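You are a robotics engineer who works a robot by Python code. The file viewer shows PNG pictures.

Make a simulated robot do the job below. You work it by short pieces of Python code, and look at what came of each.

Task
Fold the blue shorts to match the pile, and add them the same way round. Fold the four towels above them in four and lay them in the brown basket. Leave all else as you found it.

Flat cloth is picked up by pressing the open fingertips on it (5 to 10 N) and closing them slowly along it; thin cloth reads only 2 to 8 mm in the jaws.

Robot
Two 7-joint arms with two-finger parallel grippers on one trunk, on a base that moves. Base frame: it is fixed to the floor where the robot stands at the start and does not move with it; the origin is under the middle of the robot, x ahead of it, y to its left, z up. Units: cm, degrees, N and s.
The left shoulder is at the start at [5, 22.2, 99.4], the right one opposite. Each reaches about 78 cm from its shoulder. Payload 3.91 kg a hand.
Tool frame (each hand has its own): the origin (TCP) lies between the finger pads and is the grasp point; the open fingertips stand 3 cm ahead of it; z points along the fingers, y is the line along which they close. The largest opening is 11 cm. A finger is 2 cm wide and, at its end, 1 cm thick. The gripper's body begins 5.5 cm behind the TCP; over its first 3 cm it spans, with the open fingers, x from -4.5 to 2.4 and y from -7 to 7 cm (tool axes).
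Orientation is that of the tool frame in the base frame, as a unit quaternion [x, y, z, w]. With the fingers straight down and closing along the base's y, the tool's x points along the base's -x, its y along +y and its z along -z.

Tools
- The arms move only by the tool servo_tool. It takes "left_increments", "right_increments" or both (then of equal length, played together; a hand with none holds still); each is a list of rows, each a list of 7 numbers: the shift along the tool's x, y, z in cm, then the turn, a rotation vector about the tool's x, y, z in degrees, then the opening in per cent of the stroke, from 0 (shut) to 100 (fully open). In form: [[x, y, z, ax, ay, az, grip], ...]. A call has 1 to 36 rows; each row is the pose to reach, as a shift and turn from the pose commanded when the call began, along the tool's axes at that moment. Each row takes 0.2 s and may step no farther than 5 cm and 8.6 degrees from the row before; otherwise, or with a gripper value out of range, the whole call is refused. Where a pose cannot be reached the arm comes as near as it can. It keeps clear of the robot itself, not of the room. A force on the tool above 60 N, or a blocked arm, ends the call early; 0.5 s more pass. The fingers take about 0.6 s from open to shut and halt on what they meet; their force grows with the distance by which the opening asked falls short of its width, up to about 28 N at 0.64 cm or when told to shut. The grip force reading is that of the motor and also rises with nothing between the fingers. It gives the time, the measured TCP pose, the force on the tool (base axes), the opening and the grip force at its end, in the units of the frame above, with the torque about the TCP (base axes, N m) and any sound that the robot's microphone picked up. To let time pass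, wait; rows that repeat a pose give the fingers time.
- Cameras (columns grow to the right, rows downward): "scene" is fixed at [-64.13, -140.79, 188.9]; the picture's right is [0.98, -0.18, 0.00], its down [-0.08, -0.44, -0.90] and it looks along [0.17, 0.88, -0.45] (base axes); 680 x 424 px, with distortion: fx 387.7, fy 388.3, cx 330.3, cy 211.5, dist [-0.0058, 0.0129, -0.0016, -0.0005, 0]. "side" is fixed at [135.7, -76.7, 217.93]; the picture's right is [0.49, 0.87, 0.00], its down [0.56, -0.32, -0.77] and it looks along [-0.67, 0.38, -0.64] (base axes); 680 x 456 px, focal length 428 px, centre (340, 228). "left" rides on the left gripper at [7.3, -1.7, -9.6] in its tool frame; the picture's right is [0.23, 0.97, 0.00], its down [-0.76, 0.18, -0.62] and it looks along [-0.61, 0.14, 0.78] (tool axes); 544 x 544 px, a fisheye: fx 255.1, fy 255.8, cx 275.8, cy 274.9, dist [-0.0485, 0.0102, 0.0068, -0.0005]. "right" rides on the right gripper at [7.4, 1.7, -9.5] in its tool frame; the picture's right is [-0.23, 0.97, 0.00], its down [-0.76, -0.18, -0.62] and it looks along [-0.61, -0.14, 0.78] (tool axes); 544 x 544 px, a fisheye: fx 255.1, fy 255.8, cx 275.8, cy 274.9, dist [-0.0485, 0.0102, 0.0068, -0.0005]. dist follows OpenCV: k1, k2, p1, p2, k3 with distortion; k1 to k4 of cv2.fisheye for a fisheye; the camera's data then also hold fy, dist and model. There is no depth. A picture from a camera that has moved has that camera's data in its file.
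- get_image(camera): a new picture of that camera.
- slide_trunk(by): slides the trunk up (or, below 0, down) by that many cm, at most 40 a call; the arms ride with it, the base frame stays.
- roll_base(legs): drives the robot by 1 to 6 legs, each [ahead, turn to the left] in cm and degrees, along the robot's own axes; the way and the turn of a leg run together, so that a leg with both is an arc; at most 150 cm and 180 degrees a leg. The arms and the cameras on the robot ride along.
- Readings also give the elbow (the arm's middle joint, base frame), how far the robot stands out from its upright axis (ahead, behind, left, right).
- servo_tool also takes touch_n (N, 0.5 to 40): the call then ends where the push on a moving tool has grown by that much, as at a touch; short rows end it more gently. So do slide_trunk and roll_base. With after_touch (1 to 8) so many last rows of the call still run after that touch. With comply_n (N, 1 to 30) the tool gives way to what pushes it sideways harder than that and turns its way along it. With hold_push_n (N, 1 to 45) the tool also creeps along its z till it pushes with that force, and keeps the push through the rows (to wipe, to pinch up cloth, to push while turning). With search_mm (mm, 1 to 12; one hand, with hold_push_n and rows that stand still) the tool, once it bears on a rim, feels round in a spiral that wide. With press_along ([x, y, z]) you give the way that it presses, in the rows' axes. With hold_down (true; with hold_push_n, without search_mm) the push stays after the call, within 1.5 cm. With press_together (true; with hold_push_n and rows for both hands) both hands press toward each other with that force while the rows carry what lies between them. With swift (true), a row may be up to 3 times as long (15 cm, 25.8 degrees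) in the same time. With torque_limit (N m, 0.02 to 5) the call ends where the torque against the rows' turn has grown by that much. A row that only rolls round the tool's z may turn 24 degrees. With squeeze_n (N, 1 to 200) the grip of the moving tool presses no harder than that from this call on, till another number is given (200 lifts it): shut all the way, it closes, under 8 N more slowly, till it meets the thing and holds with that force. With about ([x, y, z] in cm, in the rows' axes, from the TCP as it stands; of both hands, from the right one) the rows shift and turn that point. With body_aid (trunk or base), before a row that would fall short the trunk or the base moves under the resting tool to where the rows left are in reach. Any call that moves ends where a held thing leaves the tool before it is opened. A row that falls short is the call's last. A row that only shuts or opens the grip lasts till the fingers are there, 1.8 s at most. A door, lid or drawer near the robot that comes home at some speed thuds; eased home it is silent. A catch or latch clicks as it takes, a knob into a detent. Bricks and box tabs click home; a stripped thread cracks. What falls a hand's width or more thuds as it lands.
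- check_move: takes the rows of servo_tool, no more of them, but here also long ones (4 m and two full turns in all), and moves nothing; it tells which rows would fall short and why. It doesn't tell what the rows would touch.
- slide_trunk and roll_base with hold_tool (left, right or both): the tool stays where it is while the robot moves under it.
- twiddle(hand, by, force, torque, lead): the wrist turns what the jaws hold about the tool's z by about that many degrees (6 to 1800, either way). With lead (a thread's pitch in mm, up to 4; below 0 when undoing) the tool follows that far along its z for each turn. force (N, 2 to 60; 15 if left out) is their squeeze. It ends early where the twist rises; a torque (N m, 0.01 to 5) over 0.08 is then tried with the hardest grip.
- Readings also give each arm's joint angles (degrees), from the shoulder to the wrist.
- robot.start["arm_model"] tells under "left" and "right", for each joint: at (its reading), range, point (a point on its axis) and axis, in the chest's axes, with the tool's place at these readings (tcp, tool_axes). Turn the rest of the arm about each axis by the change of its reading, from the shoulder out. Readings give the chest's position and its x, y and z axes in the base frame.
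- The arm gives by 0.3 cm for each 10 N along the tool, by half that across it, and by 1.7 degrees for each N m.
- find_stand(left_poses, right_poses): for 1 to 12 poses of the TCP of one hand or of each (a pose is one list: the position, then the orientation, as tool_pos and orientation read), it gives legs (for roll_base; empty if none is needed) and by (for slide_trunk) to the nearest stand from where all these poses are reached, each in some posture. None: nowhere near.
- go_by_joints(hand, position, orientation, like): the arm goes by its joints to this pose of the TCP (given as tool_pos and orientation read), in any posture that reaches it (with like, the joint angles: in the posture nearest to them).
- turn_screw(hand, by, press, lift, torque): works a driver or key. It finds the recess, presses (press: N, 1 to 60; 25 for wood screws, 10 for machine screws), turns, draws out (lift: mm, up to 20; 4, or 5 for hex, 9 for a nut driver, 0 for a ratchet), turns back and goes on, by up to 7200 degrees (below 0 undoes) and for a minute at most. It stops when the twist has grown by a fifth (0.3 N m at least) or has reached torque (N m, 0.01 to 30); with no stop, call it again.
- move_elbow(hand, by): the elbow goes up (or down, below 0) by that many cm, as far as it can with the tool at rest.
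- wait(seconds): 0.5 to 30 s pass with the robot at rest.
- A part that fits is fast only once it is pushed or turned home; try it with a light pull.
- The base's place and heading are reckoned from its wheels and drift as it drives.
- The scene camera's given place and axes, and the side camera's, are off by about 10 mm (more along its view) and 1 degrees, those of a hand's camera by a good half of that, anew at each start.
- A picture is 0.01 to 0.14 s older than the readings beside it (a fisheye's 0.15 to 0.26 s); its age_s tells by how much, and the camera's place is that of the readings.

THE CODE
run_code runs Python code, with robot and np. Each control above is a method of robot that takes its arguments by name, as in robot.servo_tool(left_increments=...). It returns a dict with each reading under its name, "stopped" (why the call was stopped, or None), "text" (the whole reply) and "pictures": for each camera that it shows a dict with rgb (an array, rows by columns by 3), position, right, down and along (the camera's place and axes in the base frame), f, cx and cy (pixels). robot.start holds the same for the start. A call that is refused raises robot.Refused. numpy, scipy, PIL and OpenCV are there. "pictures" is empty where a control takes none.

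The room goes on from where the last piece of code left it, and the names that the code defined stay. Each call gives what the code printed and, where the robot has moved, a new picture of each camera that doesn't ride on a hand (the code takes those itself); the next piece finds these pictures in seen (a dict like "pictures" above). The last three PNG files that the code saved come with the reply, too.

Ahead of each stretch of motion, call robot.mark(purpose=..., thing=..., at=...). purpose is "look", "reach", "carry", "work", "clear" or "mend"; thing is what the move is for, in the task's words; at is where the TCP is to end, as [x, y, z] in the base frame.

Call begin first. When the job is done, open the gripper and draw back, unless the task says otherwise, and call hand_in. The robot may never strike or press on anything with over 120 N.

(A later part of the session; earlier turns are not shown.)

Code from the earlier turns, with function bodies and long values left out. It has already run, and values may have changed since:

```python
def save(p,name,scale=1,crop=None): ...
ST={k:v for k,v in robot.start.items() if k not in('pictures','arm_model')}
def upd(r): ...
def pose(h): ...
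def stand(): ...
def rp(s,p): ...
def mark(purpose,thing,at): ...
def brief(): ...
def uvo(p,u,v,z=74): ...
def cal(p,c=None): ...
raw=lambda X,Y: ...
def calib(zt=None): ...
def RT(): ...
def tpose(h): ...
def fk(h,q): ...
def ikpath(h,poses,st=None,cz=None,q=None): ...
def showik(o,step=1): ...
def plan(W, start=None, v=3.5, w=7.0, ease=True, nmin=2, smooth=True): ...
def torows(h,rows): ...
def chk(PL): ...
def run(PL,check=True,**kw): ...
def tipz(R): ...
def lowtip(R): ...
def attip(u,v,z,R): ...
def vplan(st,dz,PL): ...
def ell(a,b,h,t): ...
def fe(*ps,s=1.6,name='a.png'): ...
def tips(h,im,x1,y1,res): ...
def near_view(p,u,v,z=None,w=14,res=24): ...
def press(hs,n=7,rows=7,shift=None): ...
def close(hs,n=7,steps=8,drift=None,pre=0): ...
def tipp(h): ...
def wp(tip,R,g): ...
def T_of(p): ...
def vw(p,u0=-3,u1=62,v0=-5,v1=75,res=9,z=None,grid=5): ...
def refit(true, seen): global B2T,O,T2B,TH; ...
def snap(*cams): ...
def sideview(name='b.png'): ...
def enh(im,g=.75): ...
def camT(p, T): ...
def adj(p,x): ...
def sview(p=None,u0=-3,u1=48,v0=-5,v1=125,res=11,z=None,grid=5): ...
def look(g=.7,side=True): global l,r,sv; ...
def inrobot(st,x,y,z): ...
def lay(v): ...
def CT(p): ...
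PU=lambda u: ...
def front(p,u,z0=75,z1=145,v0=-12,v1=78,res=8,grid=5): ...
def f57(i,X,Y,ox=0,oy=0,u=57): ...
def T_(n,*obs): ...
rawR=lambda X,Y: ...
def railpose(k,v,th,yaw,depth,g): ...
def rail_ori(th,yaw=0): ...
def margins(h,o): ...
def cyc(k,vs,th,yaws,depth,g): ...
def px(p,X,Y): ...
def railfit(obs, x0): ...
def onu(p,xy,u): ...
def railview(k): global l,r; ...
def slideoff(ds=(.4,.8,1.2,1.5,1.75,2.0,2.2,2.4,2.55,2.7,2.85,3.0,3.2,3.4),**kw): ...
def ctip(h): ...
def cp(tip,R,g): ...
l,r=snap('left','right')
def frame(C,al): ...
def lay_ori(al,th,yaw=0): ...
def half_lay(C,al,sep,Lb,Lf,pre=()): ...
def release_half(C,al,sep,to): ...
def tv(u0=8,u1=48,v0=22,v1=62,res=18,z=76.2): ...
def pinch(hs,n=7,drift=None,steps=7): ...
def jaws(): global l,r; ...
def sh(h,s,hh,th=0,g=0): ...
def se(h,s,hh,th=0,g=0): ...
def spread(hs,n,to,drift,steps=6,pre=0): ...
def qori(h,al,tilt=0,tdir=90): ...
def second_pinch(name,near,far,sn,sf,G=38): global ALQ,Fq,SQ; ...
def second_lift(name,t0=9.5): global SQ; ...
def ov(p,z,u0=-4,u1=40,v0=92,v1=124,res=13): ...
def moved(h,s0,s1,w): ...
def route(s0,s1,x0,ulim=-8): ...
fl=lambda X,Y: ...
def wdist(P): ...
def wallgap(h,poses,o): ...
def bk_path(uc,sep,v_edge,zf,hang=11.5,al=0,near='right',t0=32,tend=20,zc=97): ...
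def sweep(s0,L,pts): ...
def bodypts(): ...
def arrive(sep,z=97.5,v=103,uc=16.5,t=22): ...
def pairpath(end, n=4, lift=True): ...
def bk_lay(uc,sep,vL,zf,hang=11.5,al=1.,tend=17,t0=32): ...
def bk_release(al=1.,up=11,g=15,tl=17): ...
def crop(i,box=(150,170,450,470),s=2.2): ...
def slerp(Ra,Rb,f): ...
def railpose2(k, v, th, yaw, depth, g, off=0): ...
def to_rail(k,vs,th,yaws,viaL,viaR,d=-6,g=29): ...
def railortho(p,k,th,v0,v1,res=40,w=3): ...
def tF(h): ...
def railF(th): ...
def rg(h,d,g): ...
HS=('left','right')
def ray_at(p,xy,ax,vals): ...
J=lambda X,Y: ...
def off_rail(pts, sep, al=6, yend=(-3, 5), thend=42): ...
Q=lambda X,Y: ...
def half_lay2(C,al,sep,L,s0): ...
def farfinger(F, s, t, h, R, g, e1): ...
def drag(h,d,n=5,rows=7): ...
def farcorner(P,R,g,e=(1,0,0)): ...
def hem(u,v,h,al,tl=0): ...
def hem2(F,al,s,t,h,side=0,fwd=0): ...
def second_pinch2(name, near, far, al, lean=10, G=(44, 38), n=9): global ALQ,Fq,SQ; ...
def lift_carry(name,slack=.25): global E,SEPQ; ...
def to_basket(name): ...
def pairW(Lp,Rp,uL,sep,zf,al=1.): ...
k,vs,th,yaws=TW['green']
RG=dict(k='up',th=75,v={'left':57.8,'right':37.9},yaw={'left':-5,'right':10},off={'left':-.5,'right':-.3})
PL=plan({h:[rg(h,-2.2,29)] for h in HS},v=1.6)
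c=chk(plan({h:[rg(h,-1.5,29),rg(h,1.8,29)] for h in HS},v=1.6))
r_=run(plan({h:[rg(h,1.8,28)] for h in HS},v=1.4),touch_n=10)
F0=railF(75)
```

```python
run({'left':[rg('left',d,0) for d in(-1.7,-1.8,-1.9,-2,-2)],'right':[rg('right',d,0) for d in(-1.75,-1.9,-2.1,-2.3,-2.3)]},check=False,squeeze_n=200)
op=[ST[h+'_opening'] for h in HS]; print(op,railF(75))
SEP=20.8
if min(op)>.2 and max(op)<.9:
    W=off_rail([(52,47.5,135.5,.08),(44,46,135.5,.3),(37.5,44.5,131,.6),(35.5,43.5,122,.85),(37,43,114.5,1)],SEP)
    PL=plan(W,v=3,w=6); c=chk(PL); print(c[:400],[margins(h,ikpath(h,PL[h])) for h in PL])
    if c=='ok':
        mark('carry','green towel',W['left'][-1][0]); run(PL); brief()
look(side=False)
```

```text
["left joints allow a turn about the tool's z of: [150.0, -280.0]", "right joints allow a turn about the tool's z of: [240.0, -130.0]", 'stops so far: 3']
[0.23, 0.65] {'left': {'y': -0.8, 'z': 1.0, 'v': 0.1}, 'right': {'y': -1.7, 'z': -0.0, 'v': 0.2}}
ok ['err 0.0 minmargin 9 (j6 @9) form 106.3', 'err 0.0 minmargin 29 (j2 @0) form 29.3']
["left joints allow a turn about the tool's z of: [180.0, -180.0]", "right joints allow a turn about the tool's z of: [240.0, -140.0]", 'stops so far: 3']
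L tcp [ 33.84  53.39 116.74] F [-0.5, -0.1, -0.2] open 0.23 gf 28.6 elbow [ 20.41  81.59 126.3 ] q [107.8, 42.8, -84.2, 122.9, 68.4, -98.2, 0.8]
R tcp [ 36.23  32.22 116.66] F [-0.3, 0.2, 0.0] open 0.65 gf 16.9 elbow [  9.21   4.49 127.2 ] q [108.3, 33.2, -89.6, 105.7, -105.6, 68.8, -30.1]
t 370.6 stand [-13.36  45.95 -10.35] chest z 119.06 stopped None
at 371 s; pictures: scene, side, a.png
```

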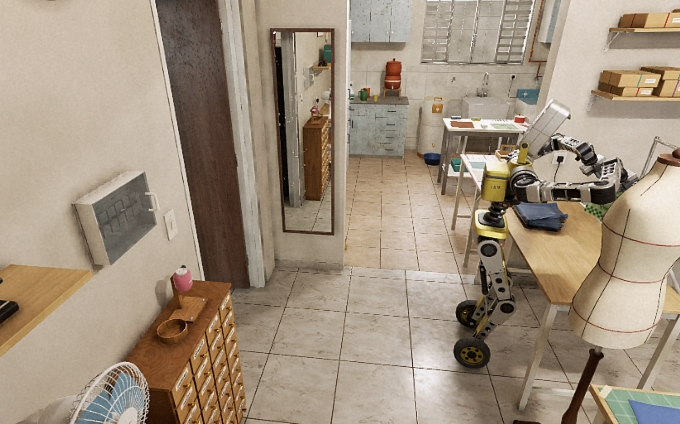

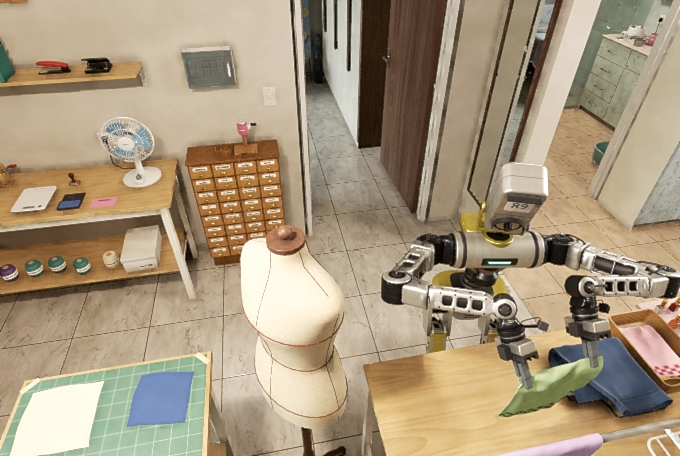

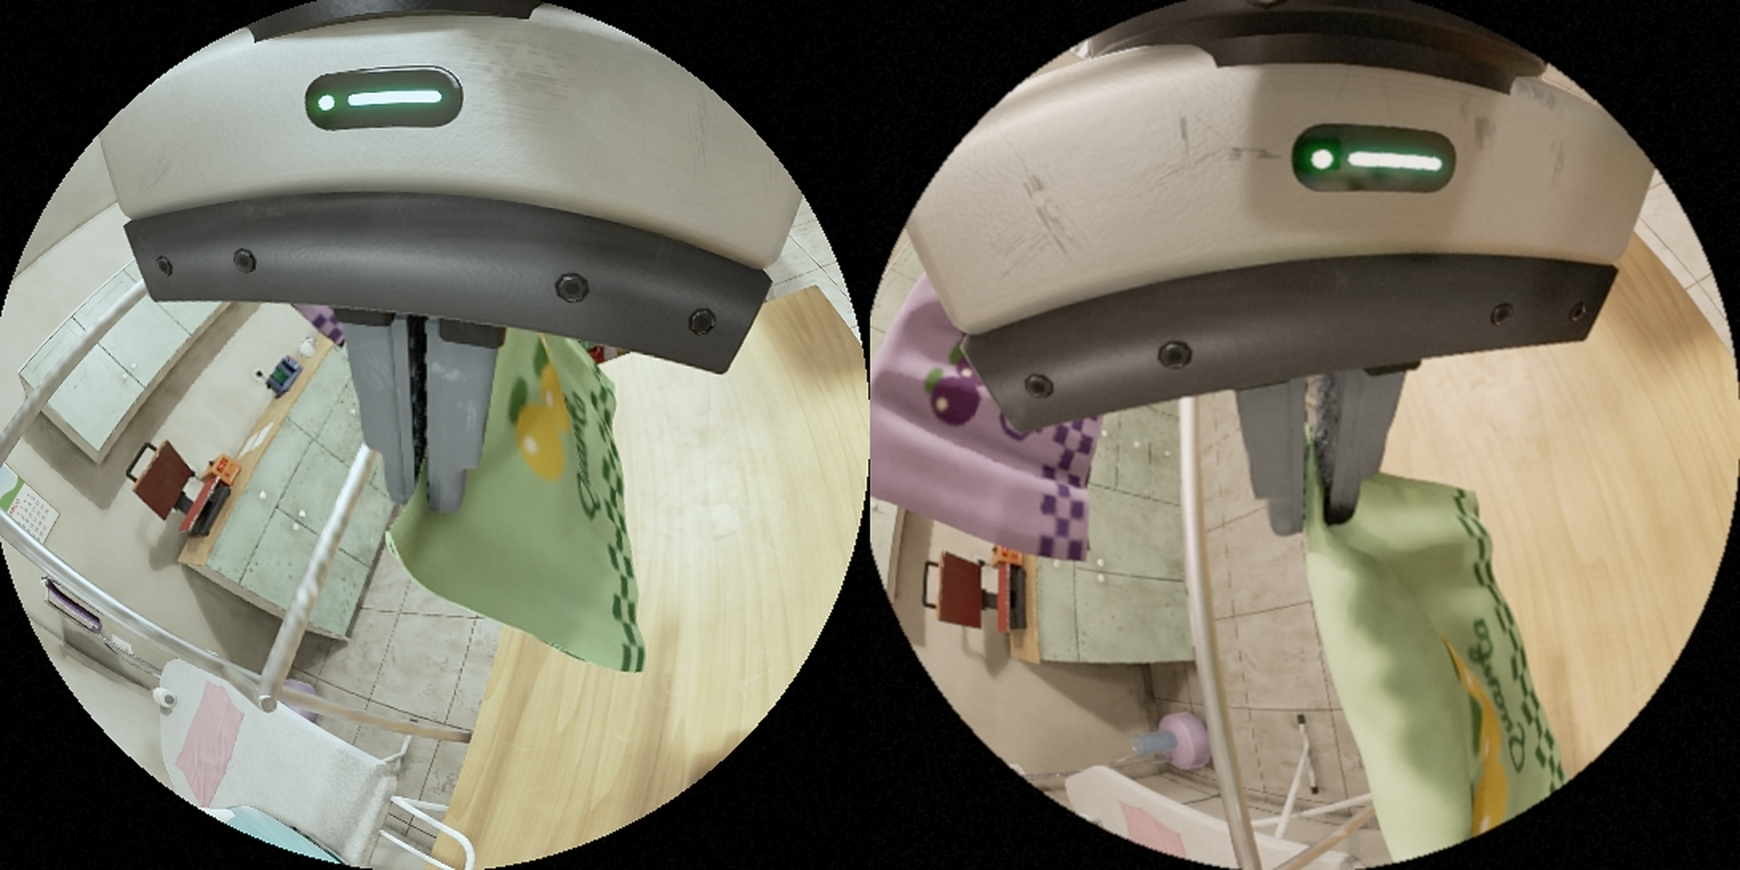

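```python
C=(17.5,40.7)
mark('carry','green towel',(18,51,79)); upd(robot.slide_trunk(by=-10))
W=half_lay2(C,6,SEP,20.8,25); PL=plan(W,v=2.6,w=6); c=chk(PL); print(c[:400],[margins(h,ikpath(h,PL[h])) for h in PL])
if c=='ok':
    mark('work','green towel',W['left'][-1][0]); run(PL); brief()
    look(side=False); save(np.hstack([vw(l,5,50,20,62,20,z=76.2),vw(r,5,50,20,62,20,z=76.2)]),'b.png')
```

```text
ok ['err 0.0 minmargin 2 (j4 @15) form 100.3', 'err 0.0 minmargin 7 (j4 @16) form 25.2']
["left joints allow a turn about the tool's z of: [260.0, -160.0]", "right joints allow a turn about the tool's z of: [230.0, -200.0]", 'stops so far: 3']
L tcp [15.83 51.1  79.79] F [0.9, -0.1, -0.3] open 0.23 gf 28.1 elbow [ 22.88  74.4  100.1 ] q [72.5, 27.7, -112.1, 141.6, 33.0, -103.3, 42.2]
R tcp [18.17 30.02 79.68] F [-0.2, 0.4, -0.8] open 0.68 gf 16.8 elbow [  5.43  -0.16 104.1 ] q [79.4, 45.2, -112.6, 136.7, -148.7, 67.9, -1.2]
t 376.3 stand [-13.36  45.95 -10.35] chest z 108.96 stopped None
at 376 s; pictures: scene, side, a.png, b.png
```

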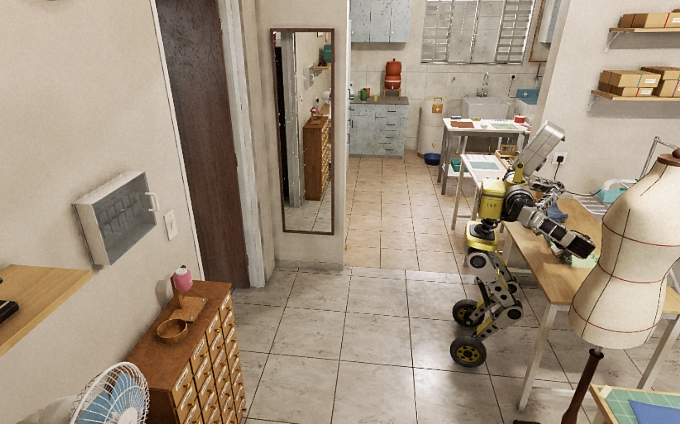

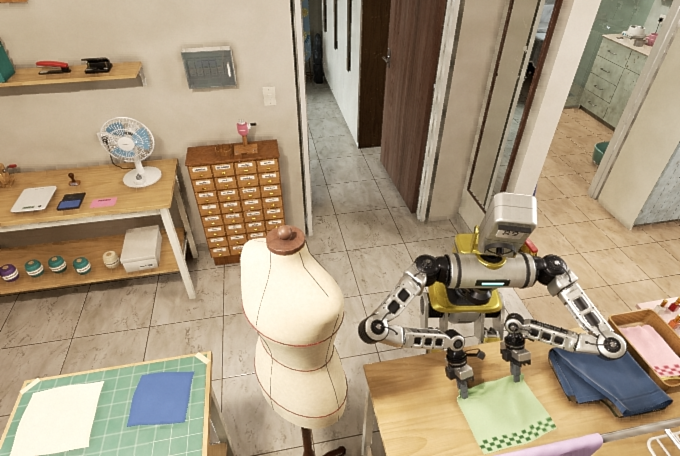

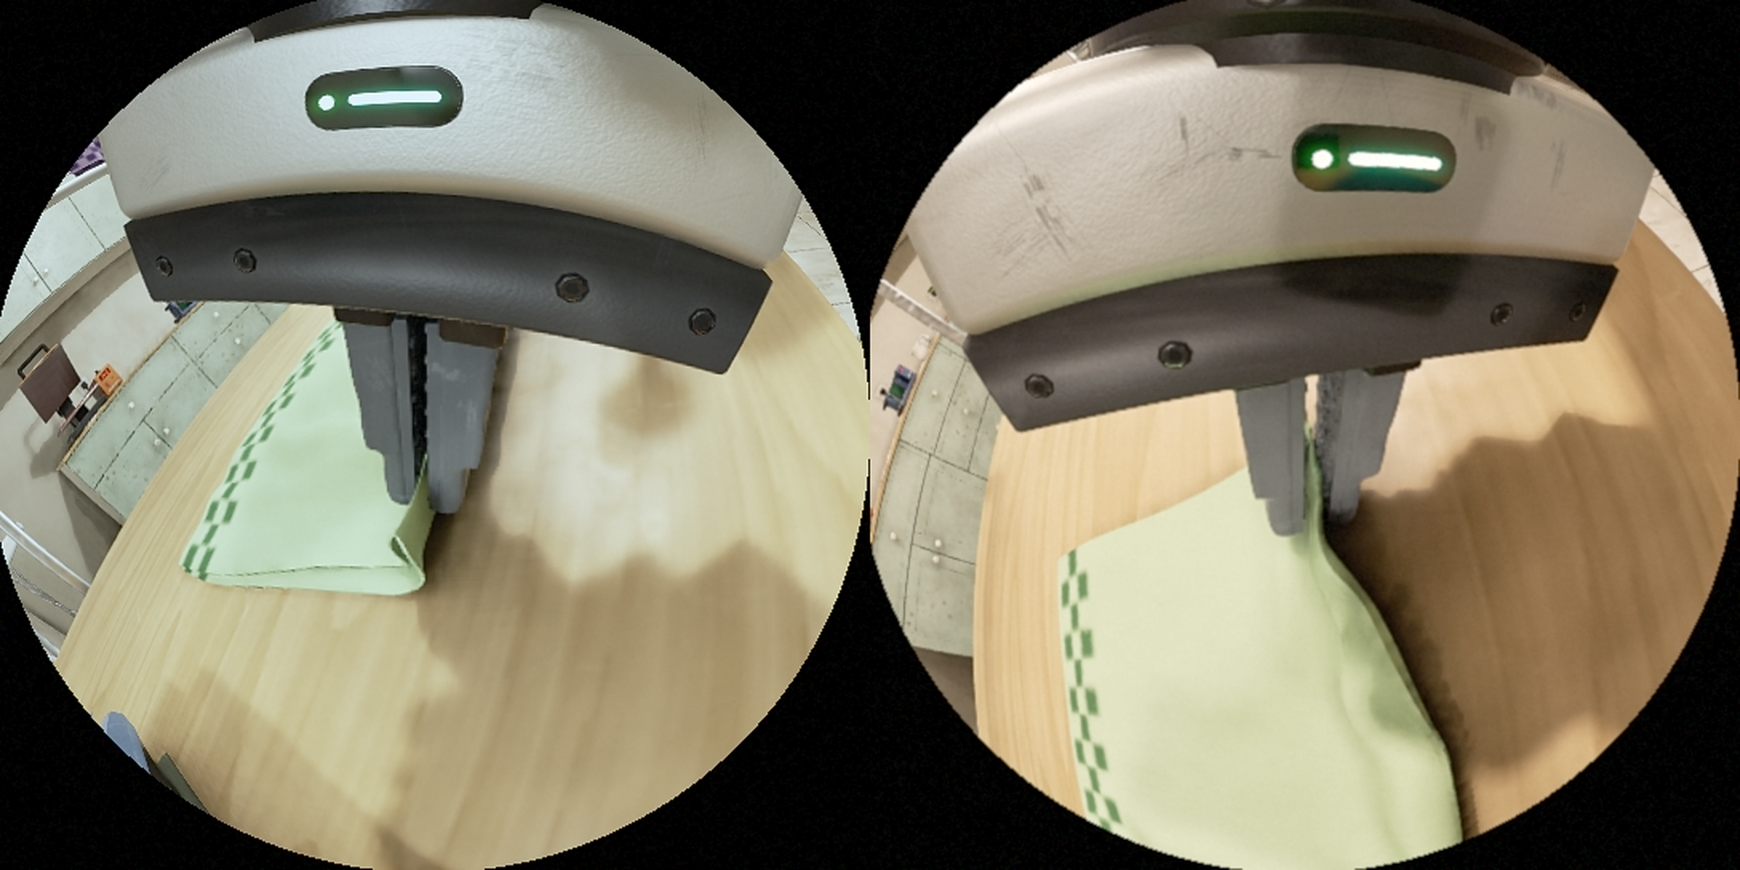

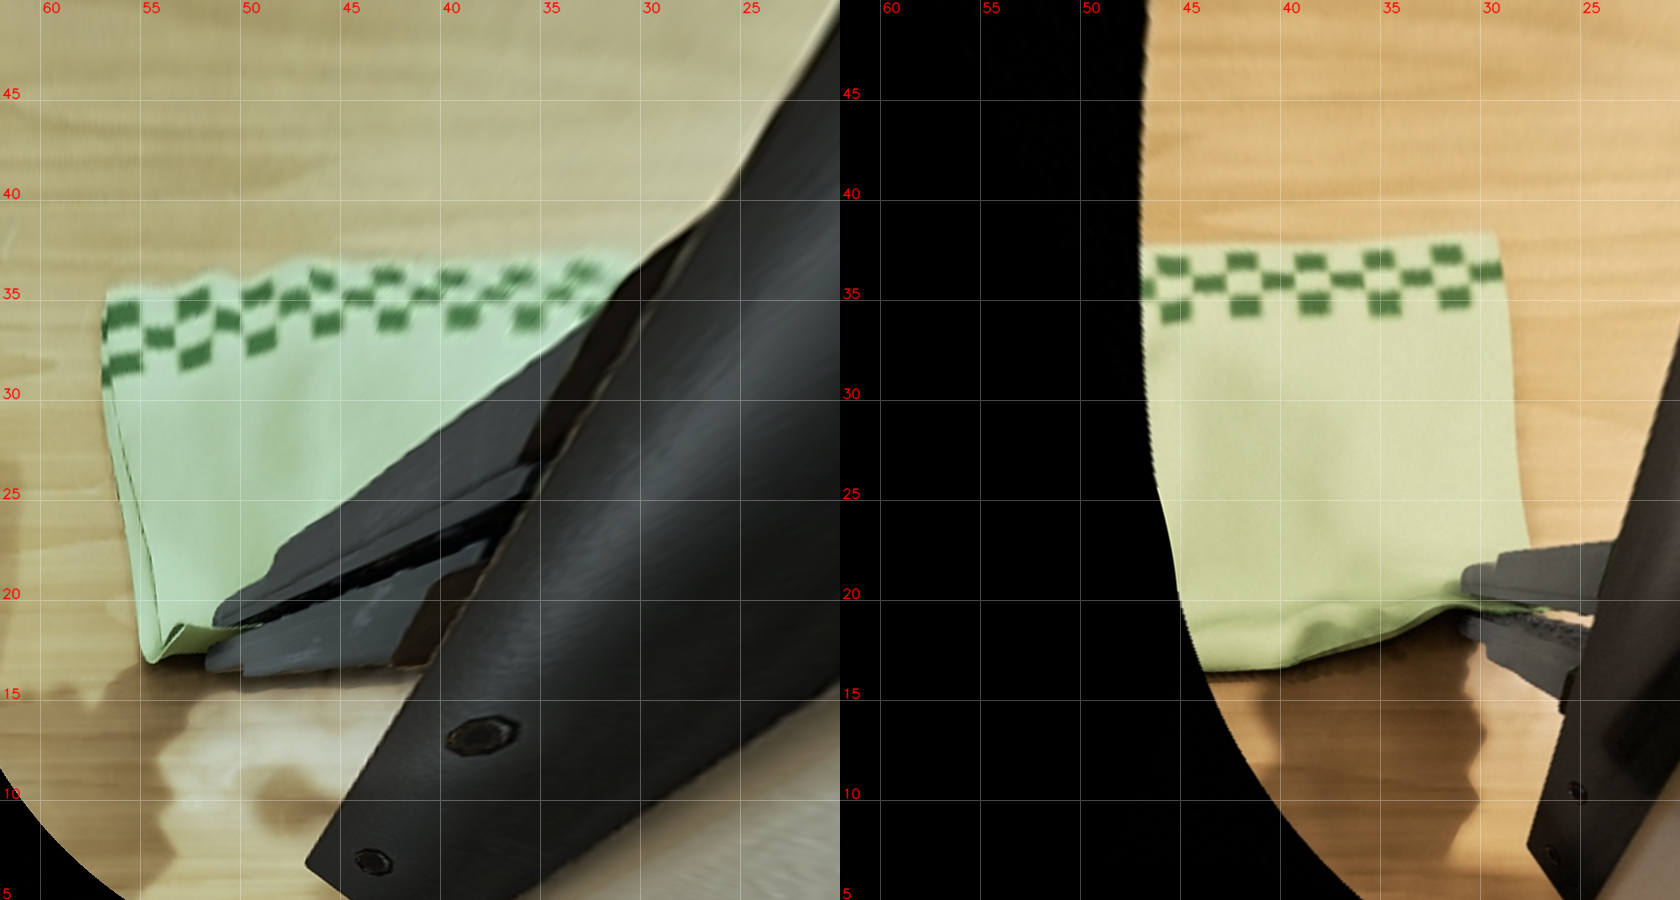

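```python
def let_go_hover(C,al,sep,near,far,al2,zh=83.5):
    F=frame(C,al); A={};B={}
    End={'left':cp((*far,zh),qori('left',al2,10,180),44),'right':cp((*near,zh),qori('right',al2),38)}
    for h,sg,y in(('left',1,-3),('right',-1,5)):
        A[h]=[cp(F(1.0,sg*sep/2,1.6),lay_ori(al,22,y),24),cp(F(-.9,sg*sep/2,2.2),lay_ori(al,8,y),28)]
        p1=F(-.3,sg*sep/2,6); R1=lay_ori(al,3,y); pe=End[h][0]+End[h][1].apply([0,0,3])
        mid=(p1+pe)/2+([2,2.5,0] if h=='left' else [-.5,-2.5,0]); mid[2]=86
        B[h]=[cp(p1,R1,32),cp(mid,slerp(R1,End[h][1],.5),38),End[h]]
    Pa=plan(A,v=1.,ease=False,nmin=4); Pb=plan(B,start={h:Pa[h][-1] for h in A},v=3.5,w=7.5)
    return {h:Pa[h]+Pb[h] for h in A}
PL=let_go_hover(C,6,SEP,(18.7,41.2),(36.5,42.8),5); c=chk(PL); print(len(PL['left']),c[:400],[margins(h,ikpath(h,PL[h])) for h in PL])
if c=='ok':
    mark('reach','green towel',PL['left'][-1][0]); run(PL); brief()
    look(side=False); save(np.hstack([vw(l,8,46,22,62,22,z=76.2),vw(r,8,46,22,62,22,z=76.2)]),'b.png')
```

```text
21 ok ['err 0.0 minmargin 3 (j4 @0) form 94.1', 'err 0.0 minmargin 10 (j4 @0) form 25.4']
["left joints allow a turn about the tool's z of: [60.0, -280.0]", "right joints allow a turn about the tool's z of: [270.0, -70.0]", 'stops so far: 3']
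L tcp [37.01 42.92 86.49] F [0.4, 1.5, 0.4] open 4.78 gf 0.1 elbow [ 25.07  67.75 106.3 ] q [84.1, 15.6, -88.0, 67.5, 94.0, -92.0, -113.0]
R tcp [18.74 41.17 86.5 ] F [-0.3, 0.3, -1.3] open 4.11 gf 0.1 elbow [ 15.52  13.08 110.8 ] q [94.0, 13.6, -100.8, 111.6, -89.9, 79.5, -97.3]
t 381.2 stand [-13.36  45.95 -10.35] chest z 109.17 stopped None
at 381 s; pictures: scene, side, a.png, b.png
```

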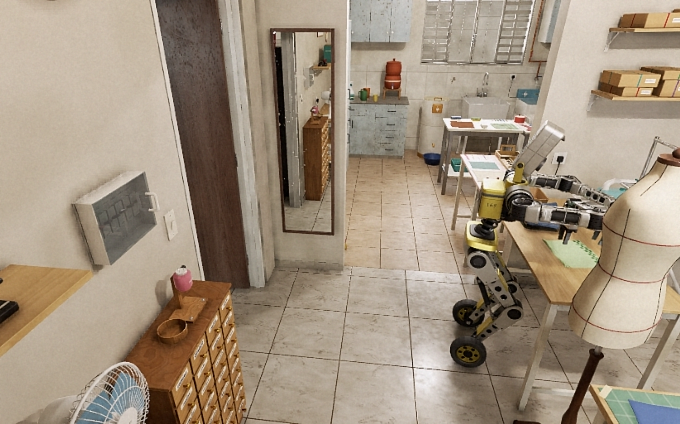

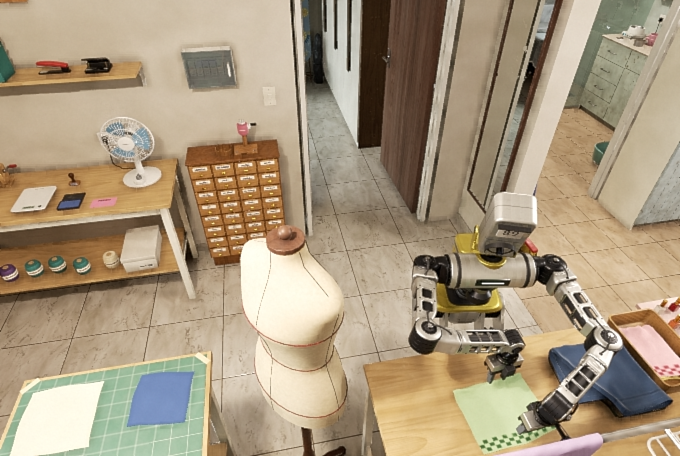

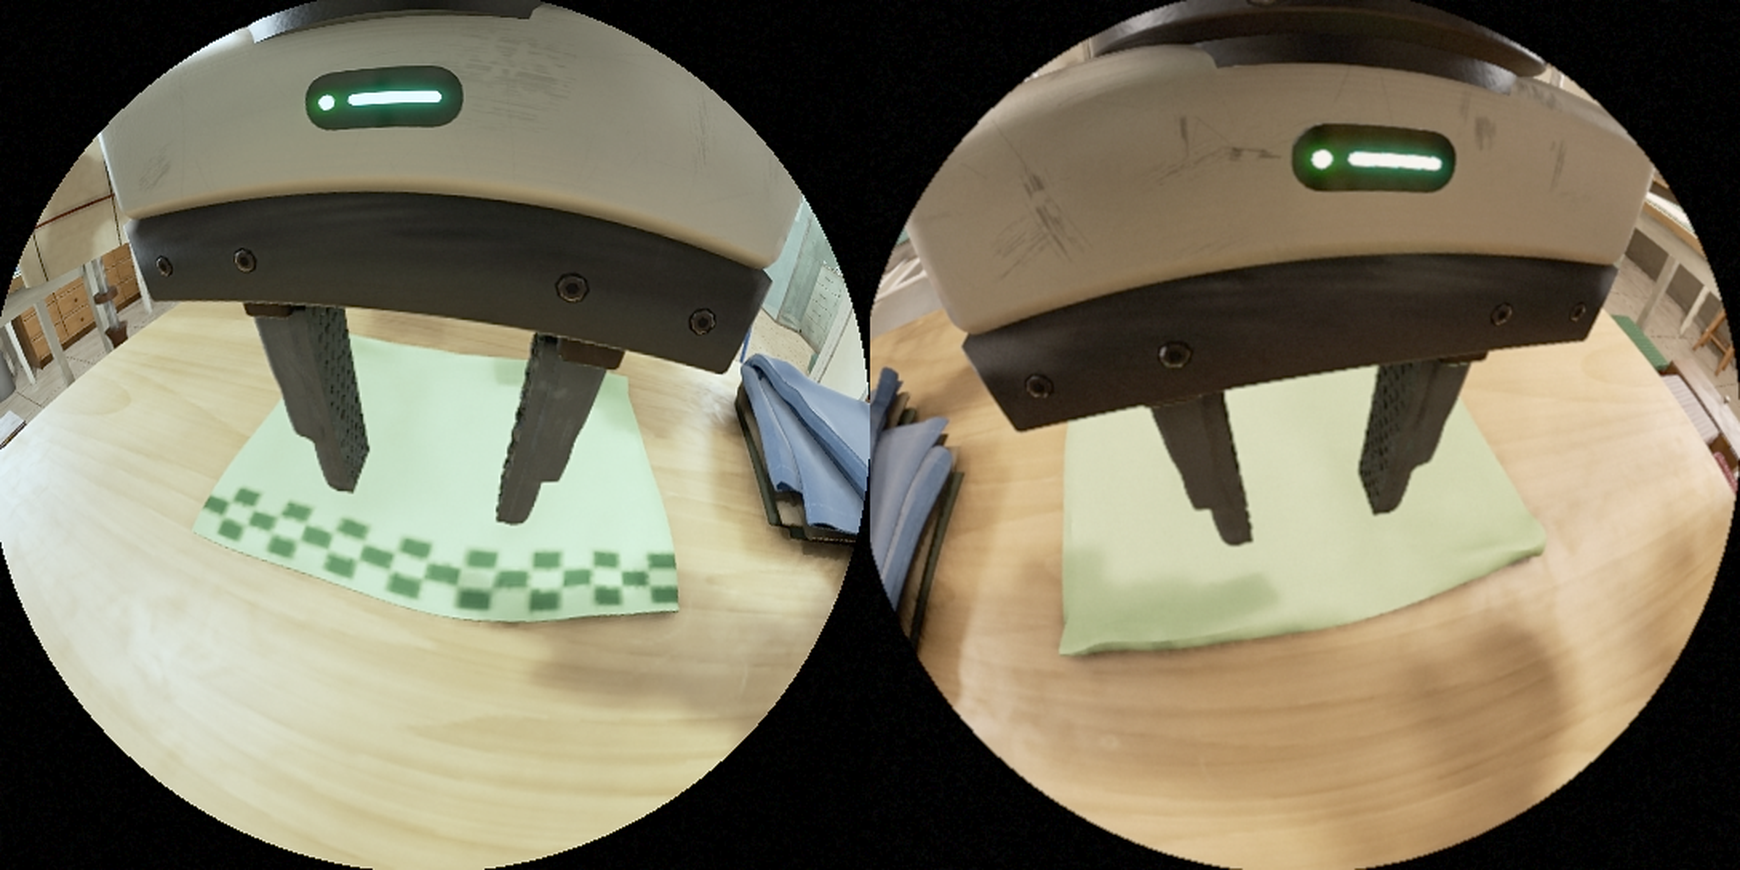

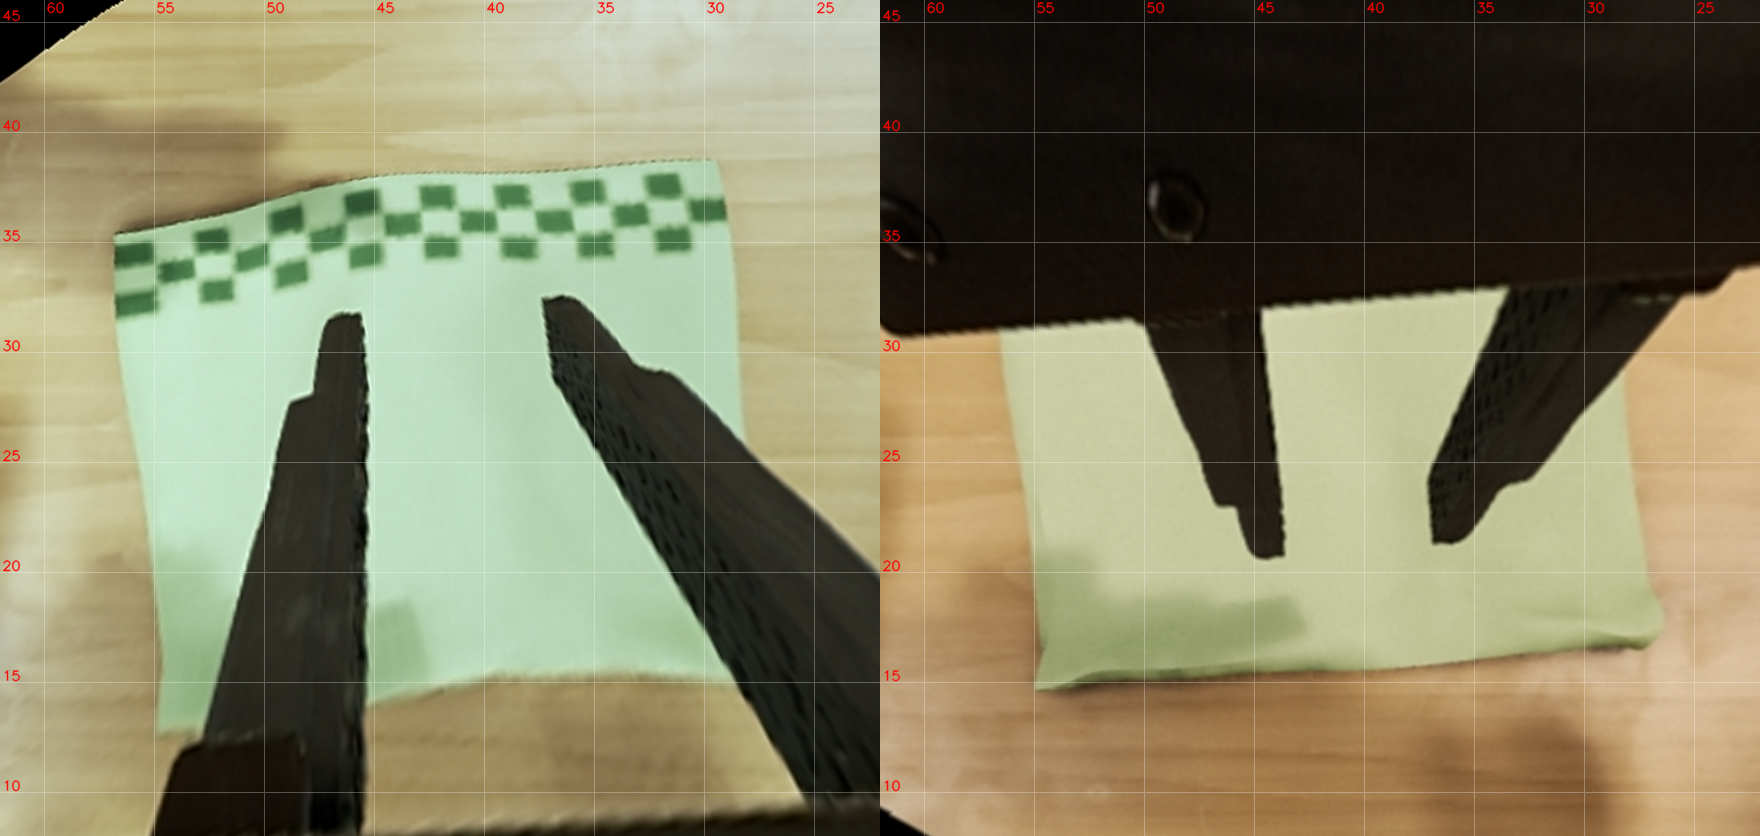

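```python
second_pinch2('green towel',(17.8,41.25),(36.8,43.05),5.5)
jaws()
```

```text
["left joints allow a turn about the tool's z of: [50.0, -280.0]", "right joints allow a turn about the tool's z of: [280.0, -70.0]", 'stops so far: 3']
["left joints allow a turn about the tool's z of: [50.0, -280.0]", "right joints allow a turn about the tool's z of: [290.0, -70.0]", 'stops so far: 3']
press [9.6, 9.7] [76.28 76.19]
["left joints allow a turn about the tool's z of: [50.0, -280.0]", "right joints allow a turn about the tool's z of: [290.0, -70.0]", 'stops so far: 3', 'stopped in row 6 (right hand): the held thing left the tool; the commanded pose is now the measured one']
STOPPED stopped in row 6 (right hand): the held thing left the tool; the commanded pose is now the measured one
held [0.6, 0.49] [0.7, 0.6] [array([36.04, 42.83, 76.3 ]), array([17.63, 41.37, 76.24])]
at 387 s; pictures: scene, side, a.png
```

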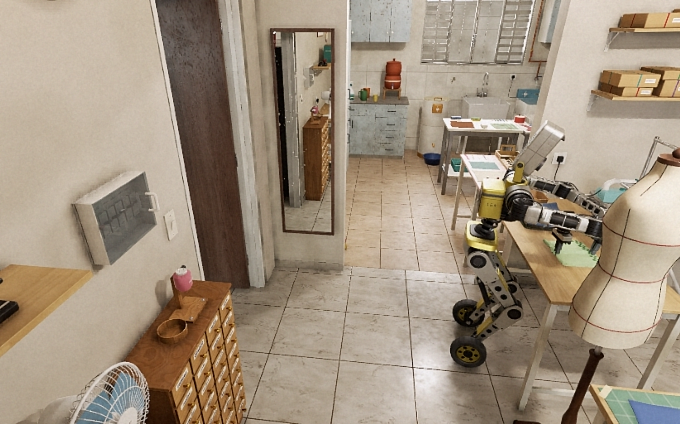

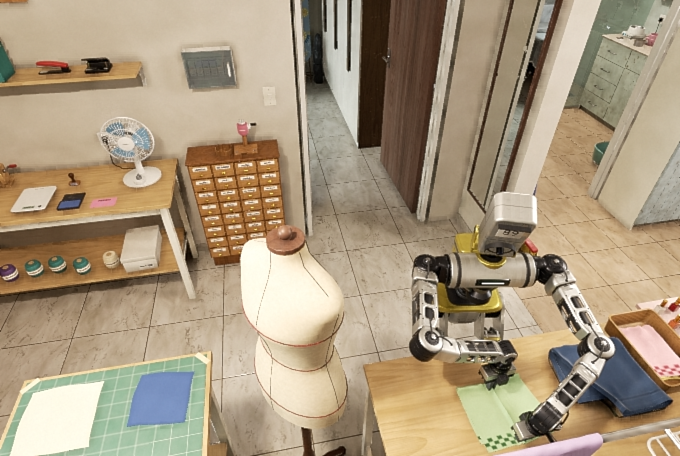

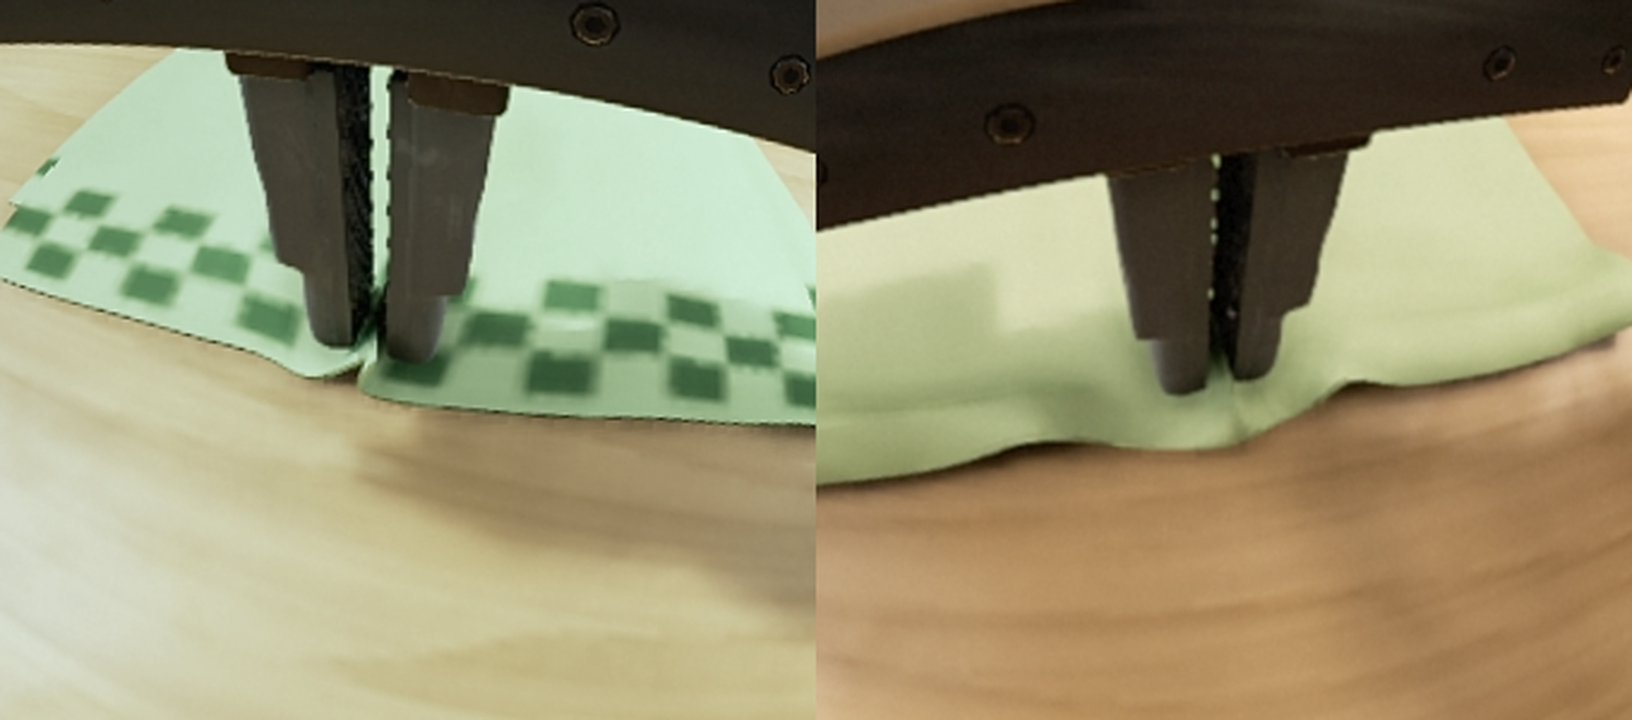

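```python
save(vw(l,20,42,25,60,45,z=76.15),'a.png'); save(enh(l['rgb'][::-1,::-1],.9)[180:400,40:500],'b.png',3.8)
```

```text
at 387 s; pictures: a.png, b.png
```

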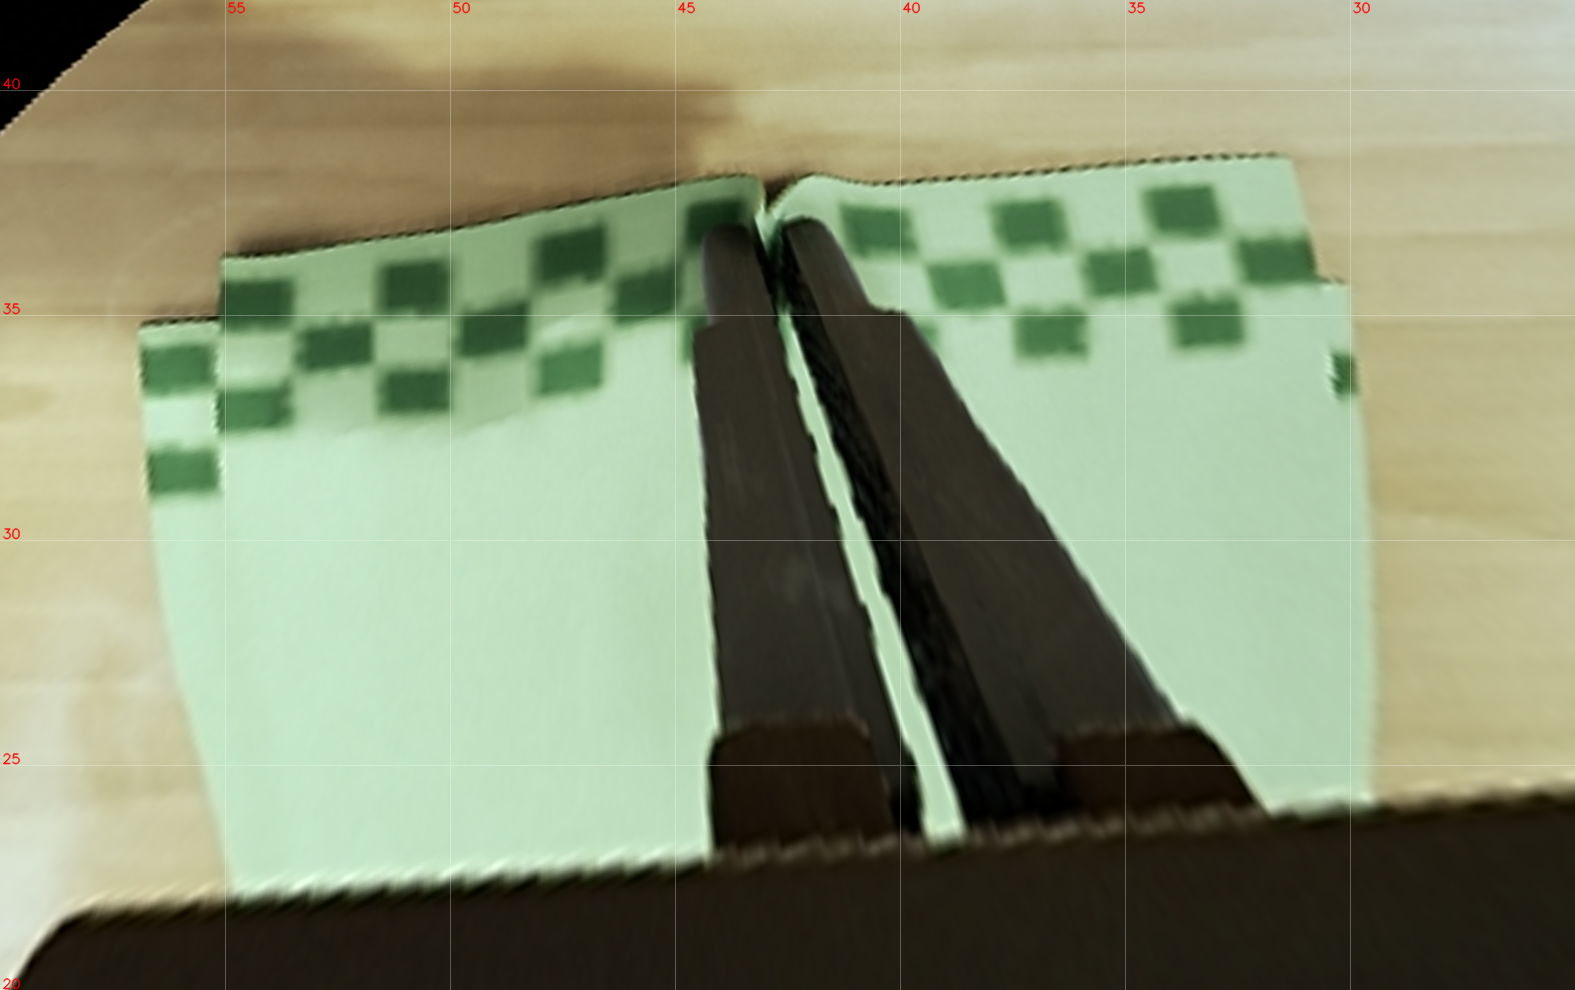

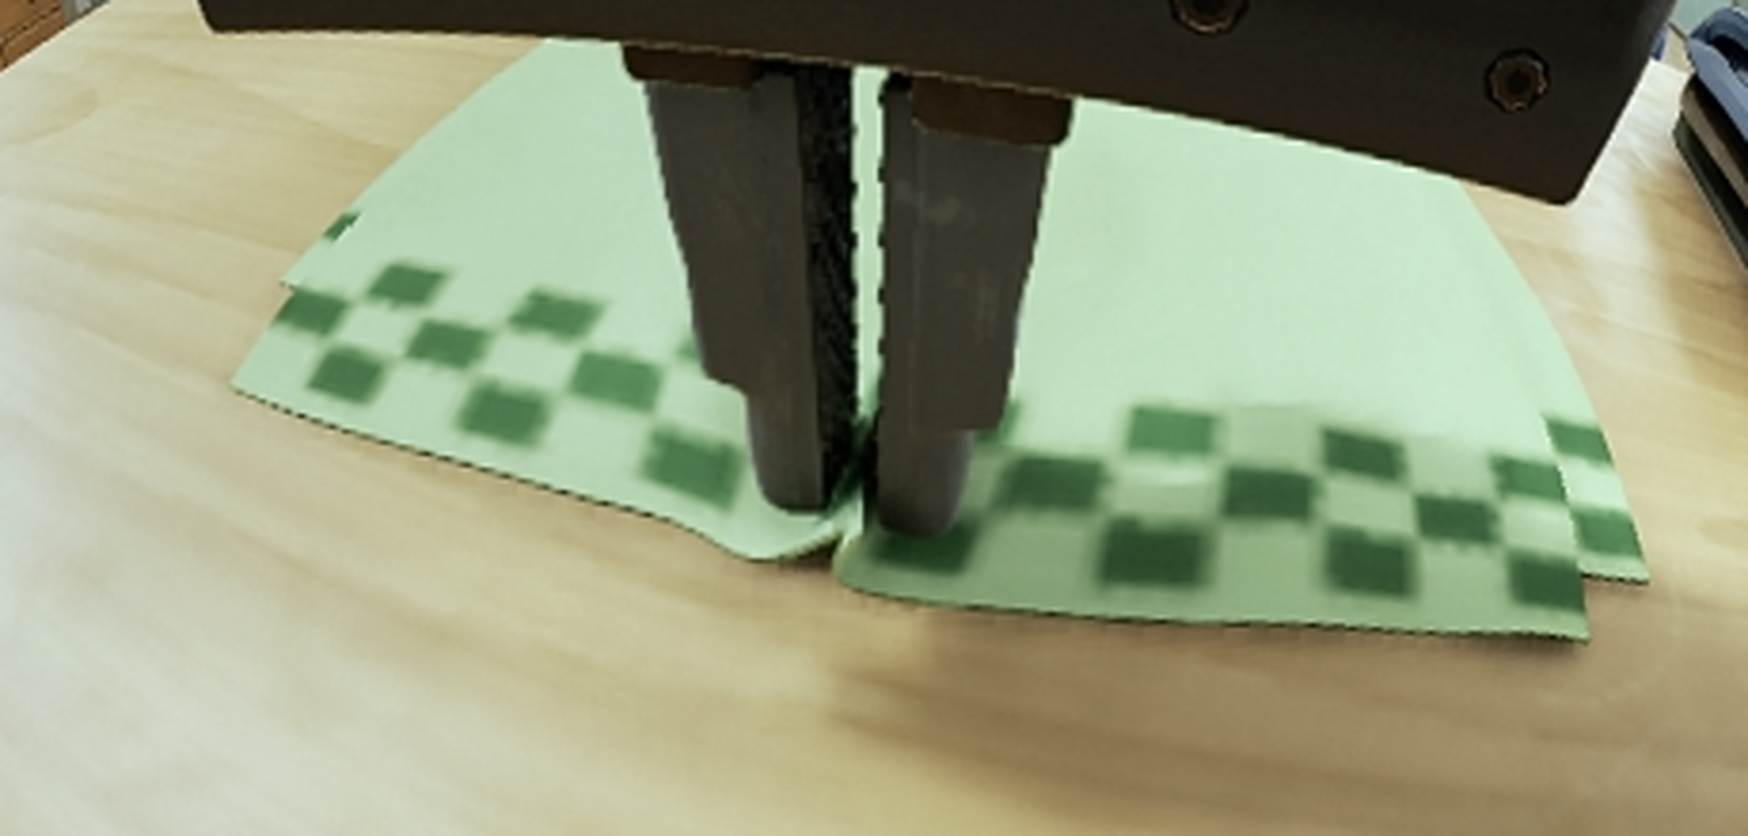

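```python
mark('mend','green towel',tpose('left')[0])
pR,RR=tpose('right'); pL,RL=tpose('left')
run({'left':[(pL,RL,g) for g in(12,20,28,36,43,44)],'right':[(pR,RR,0)]*6},check=False)
al=5.5; e=np.array([np.cos(np.radians(al)),np.sin(np.radians(al)),0]); Rl=qori('left',al,10,180)
run(plan({'left':[farcorner((36.6,43.1,77.6),Rl,44,e),farcorner((35.1,43.15,77.6),Rl,44,e),farcorner((34.9,43.15,76.7),Rl,44,e)]},v=1.2))
mark('work','green towel',tpose('left')[0]); pinch(['left'],n=9)
if ST['left_grasp_force']<10: run({'left':[(*tpose('left'),0)]*3},check=False)
brief(); jaws(); save(vw(l,20,42,25,60,45,z=76.15),'b.png')
```

```text
["left joints allow a turn about the tool's z of: [50.0, -280.0]", "right joints allow a turn about the tool's z of: [290.0, -70.0]", 'stops so far: 3']
["left joints allow a turn about the tool's z of: [60.0, -280.0]", 'stops so far: 3']
["left joints allow a turn about the tool's z of: [60.0, -280.0]", 'stops so far: 3']
press [9.0] [76.36]
["left joints allow a turn about the tool's z of: [60.0, -280.0]", 'stops so far: 3']
held [1.04] [27.6] [array([33.98, 42.91, 76.36])]
L tcp [34.51 42.96 79.31] F [-0.5, 0.4, 8.6] open 1.04 gf 27.6 elbow [ 24.32  68.46 102.1 ] q [75.8, 16.7, -89.1, 71.4, 87.8, -86.0, -110.1]
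R tcp [17.59 41.35 79.24] F [1.1, 0.9, 1.5] open 0.21 gf 27.5 elbow [ 15.73  13.77 106.7 ] q [86.4, 11.9, -108.2, 110.3, -100.4, 73.6, -95.2]
t 394.0 stand [-13.36  45.95 -10.35] chest z 109.16 stopped None
at 394 s; pictures: scene, side, a.png, b.png
```

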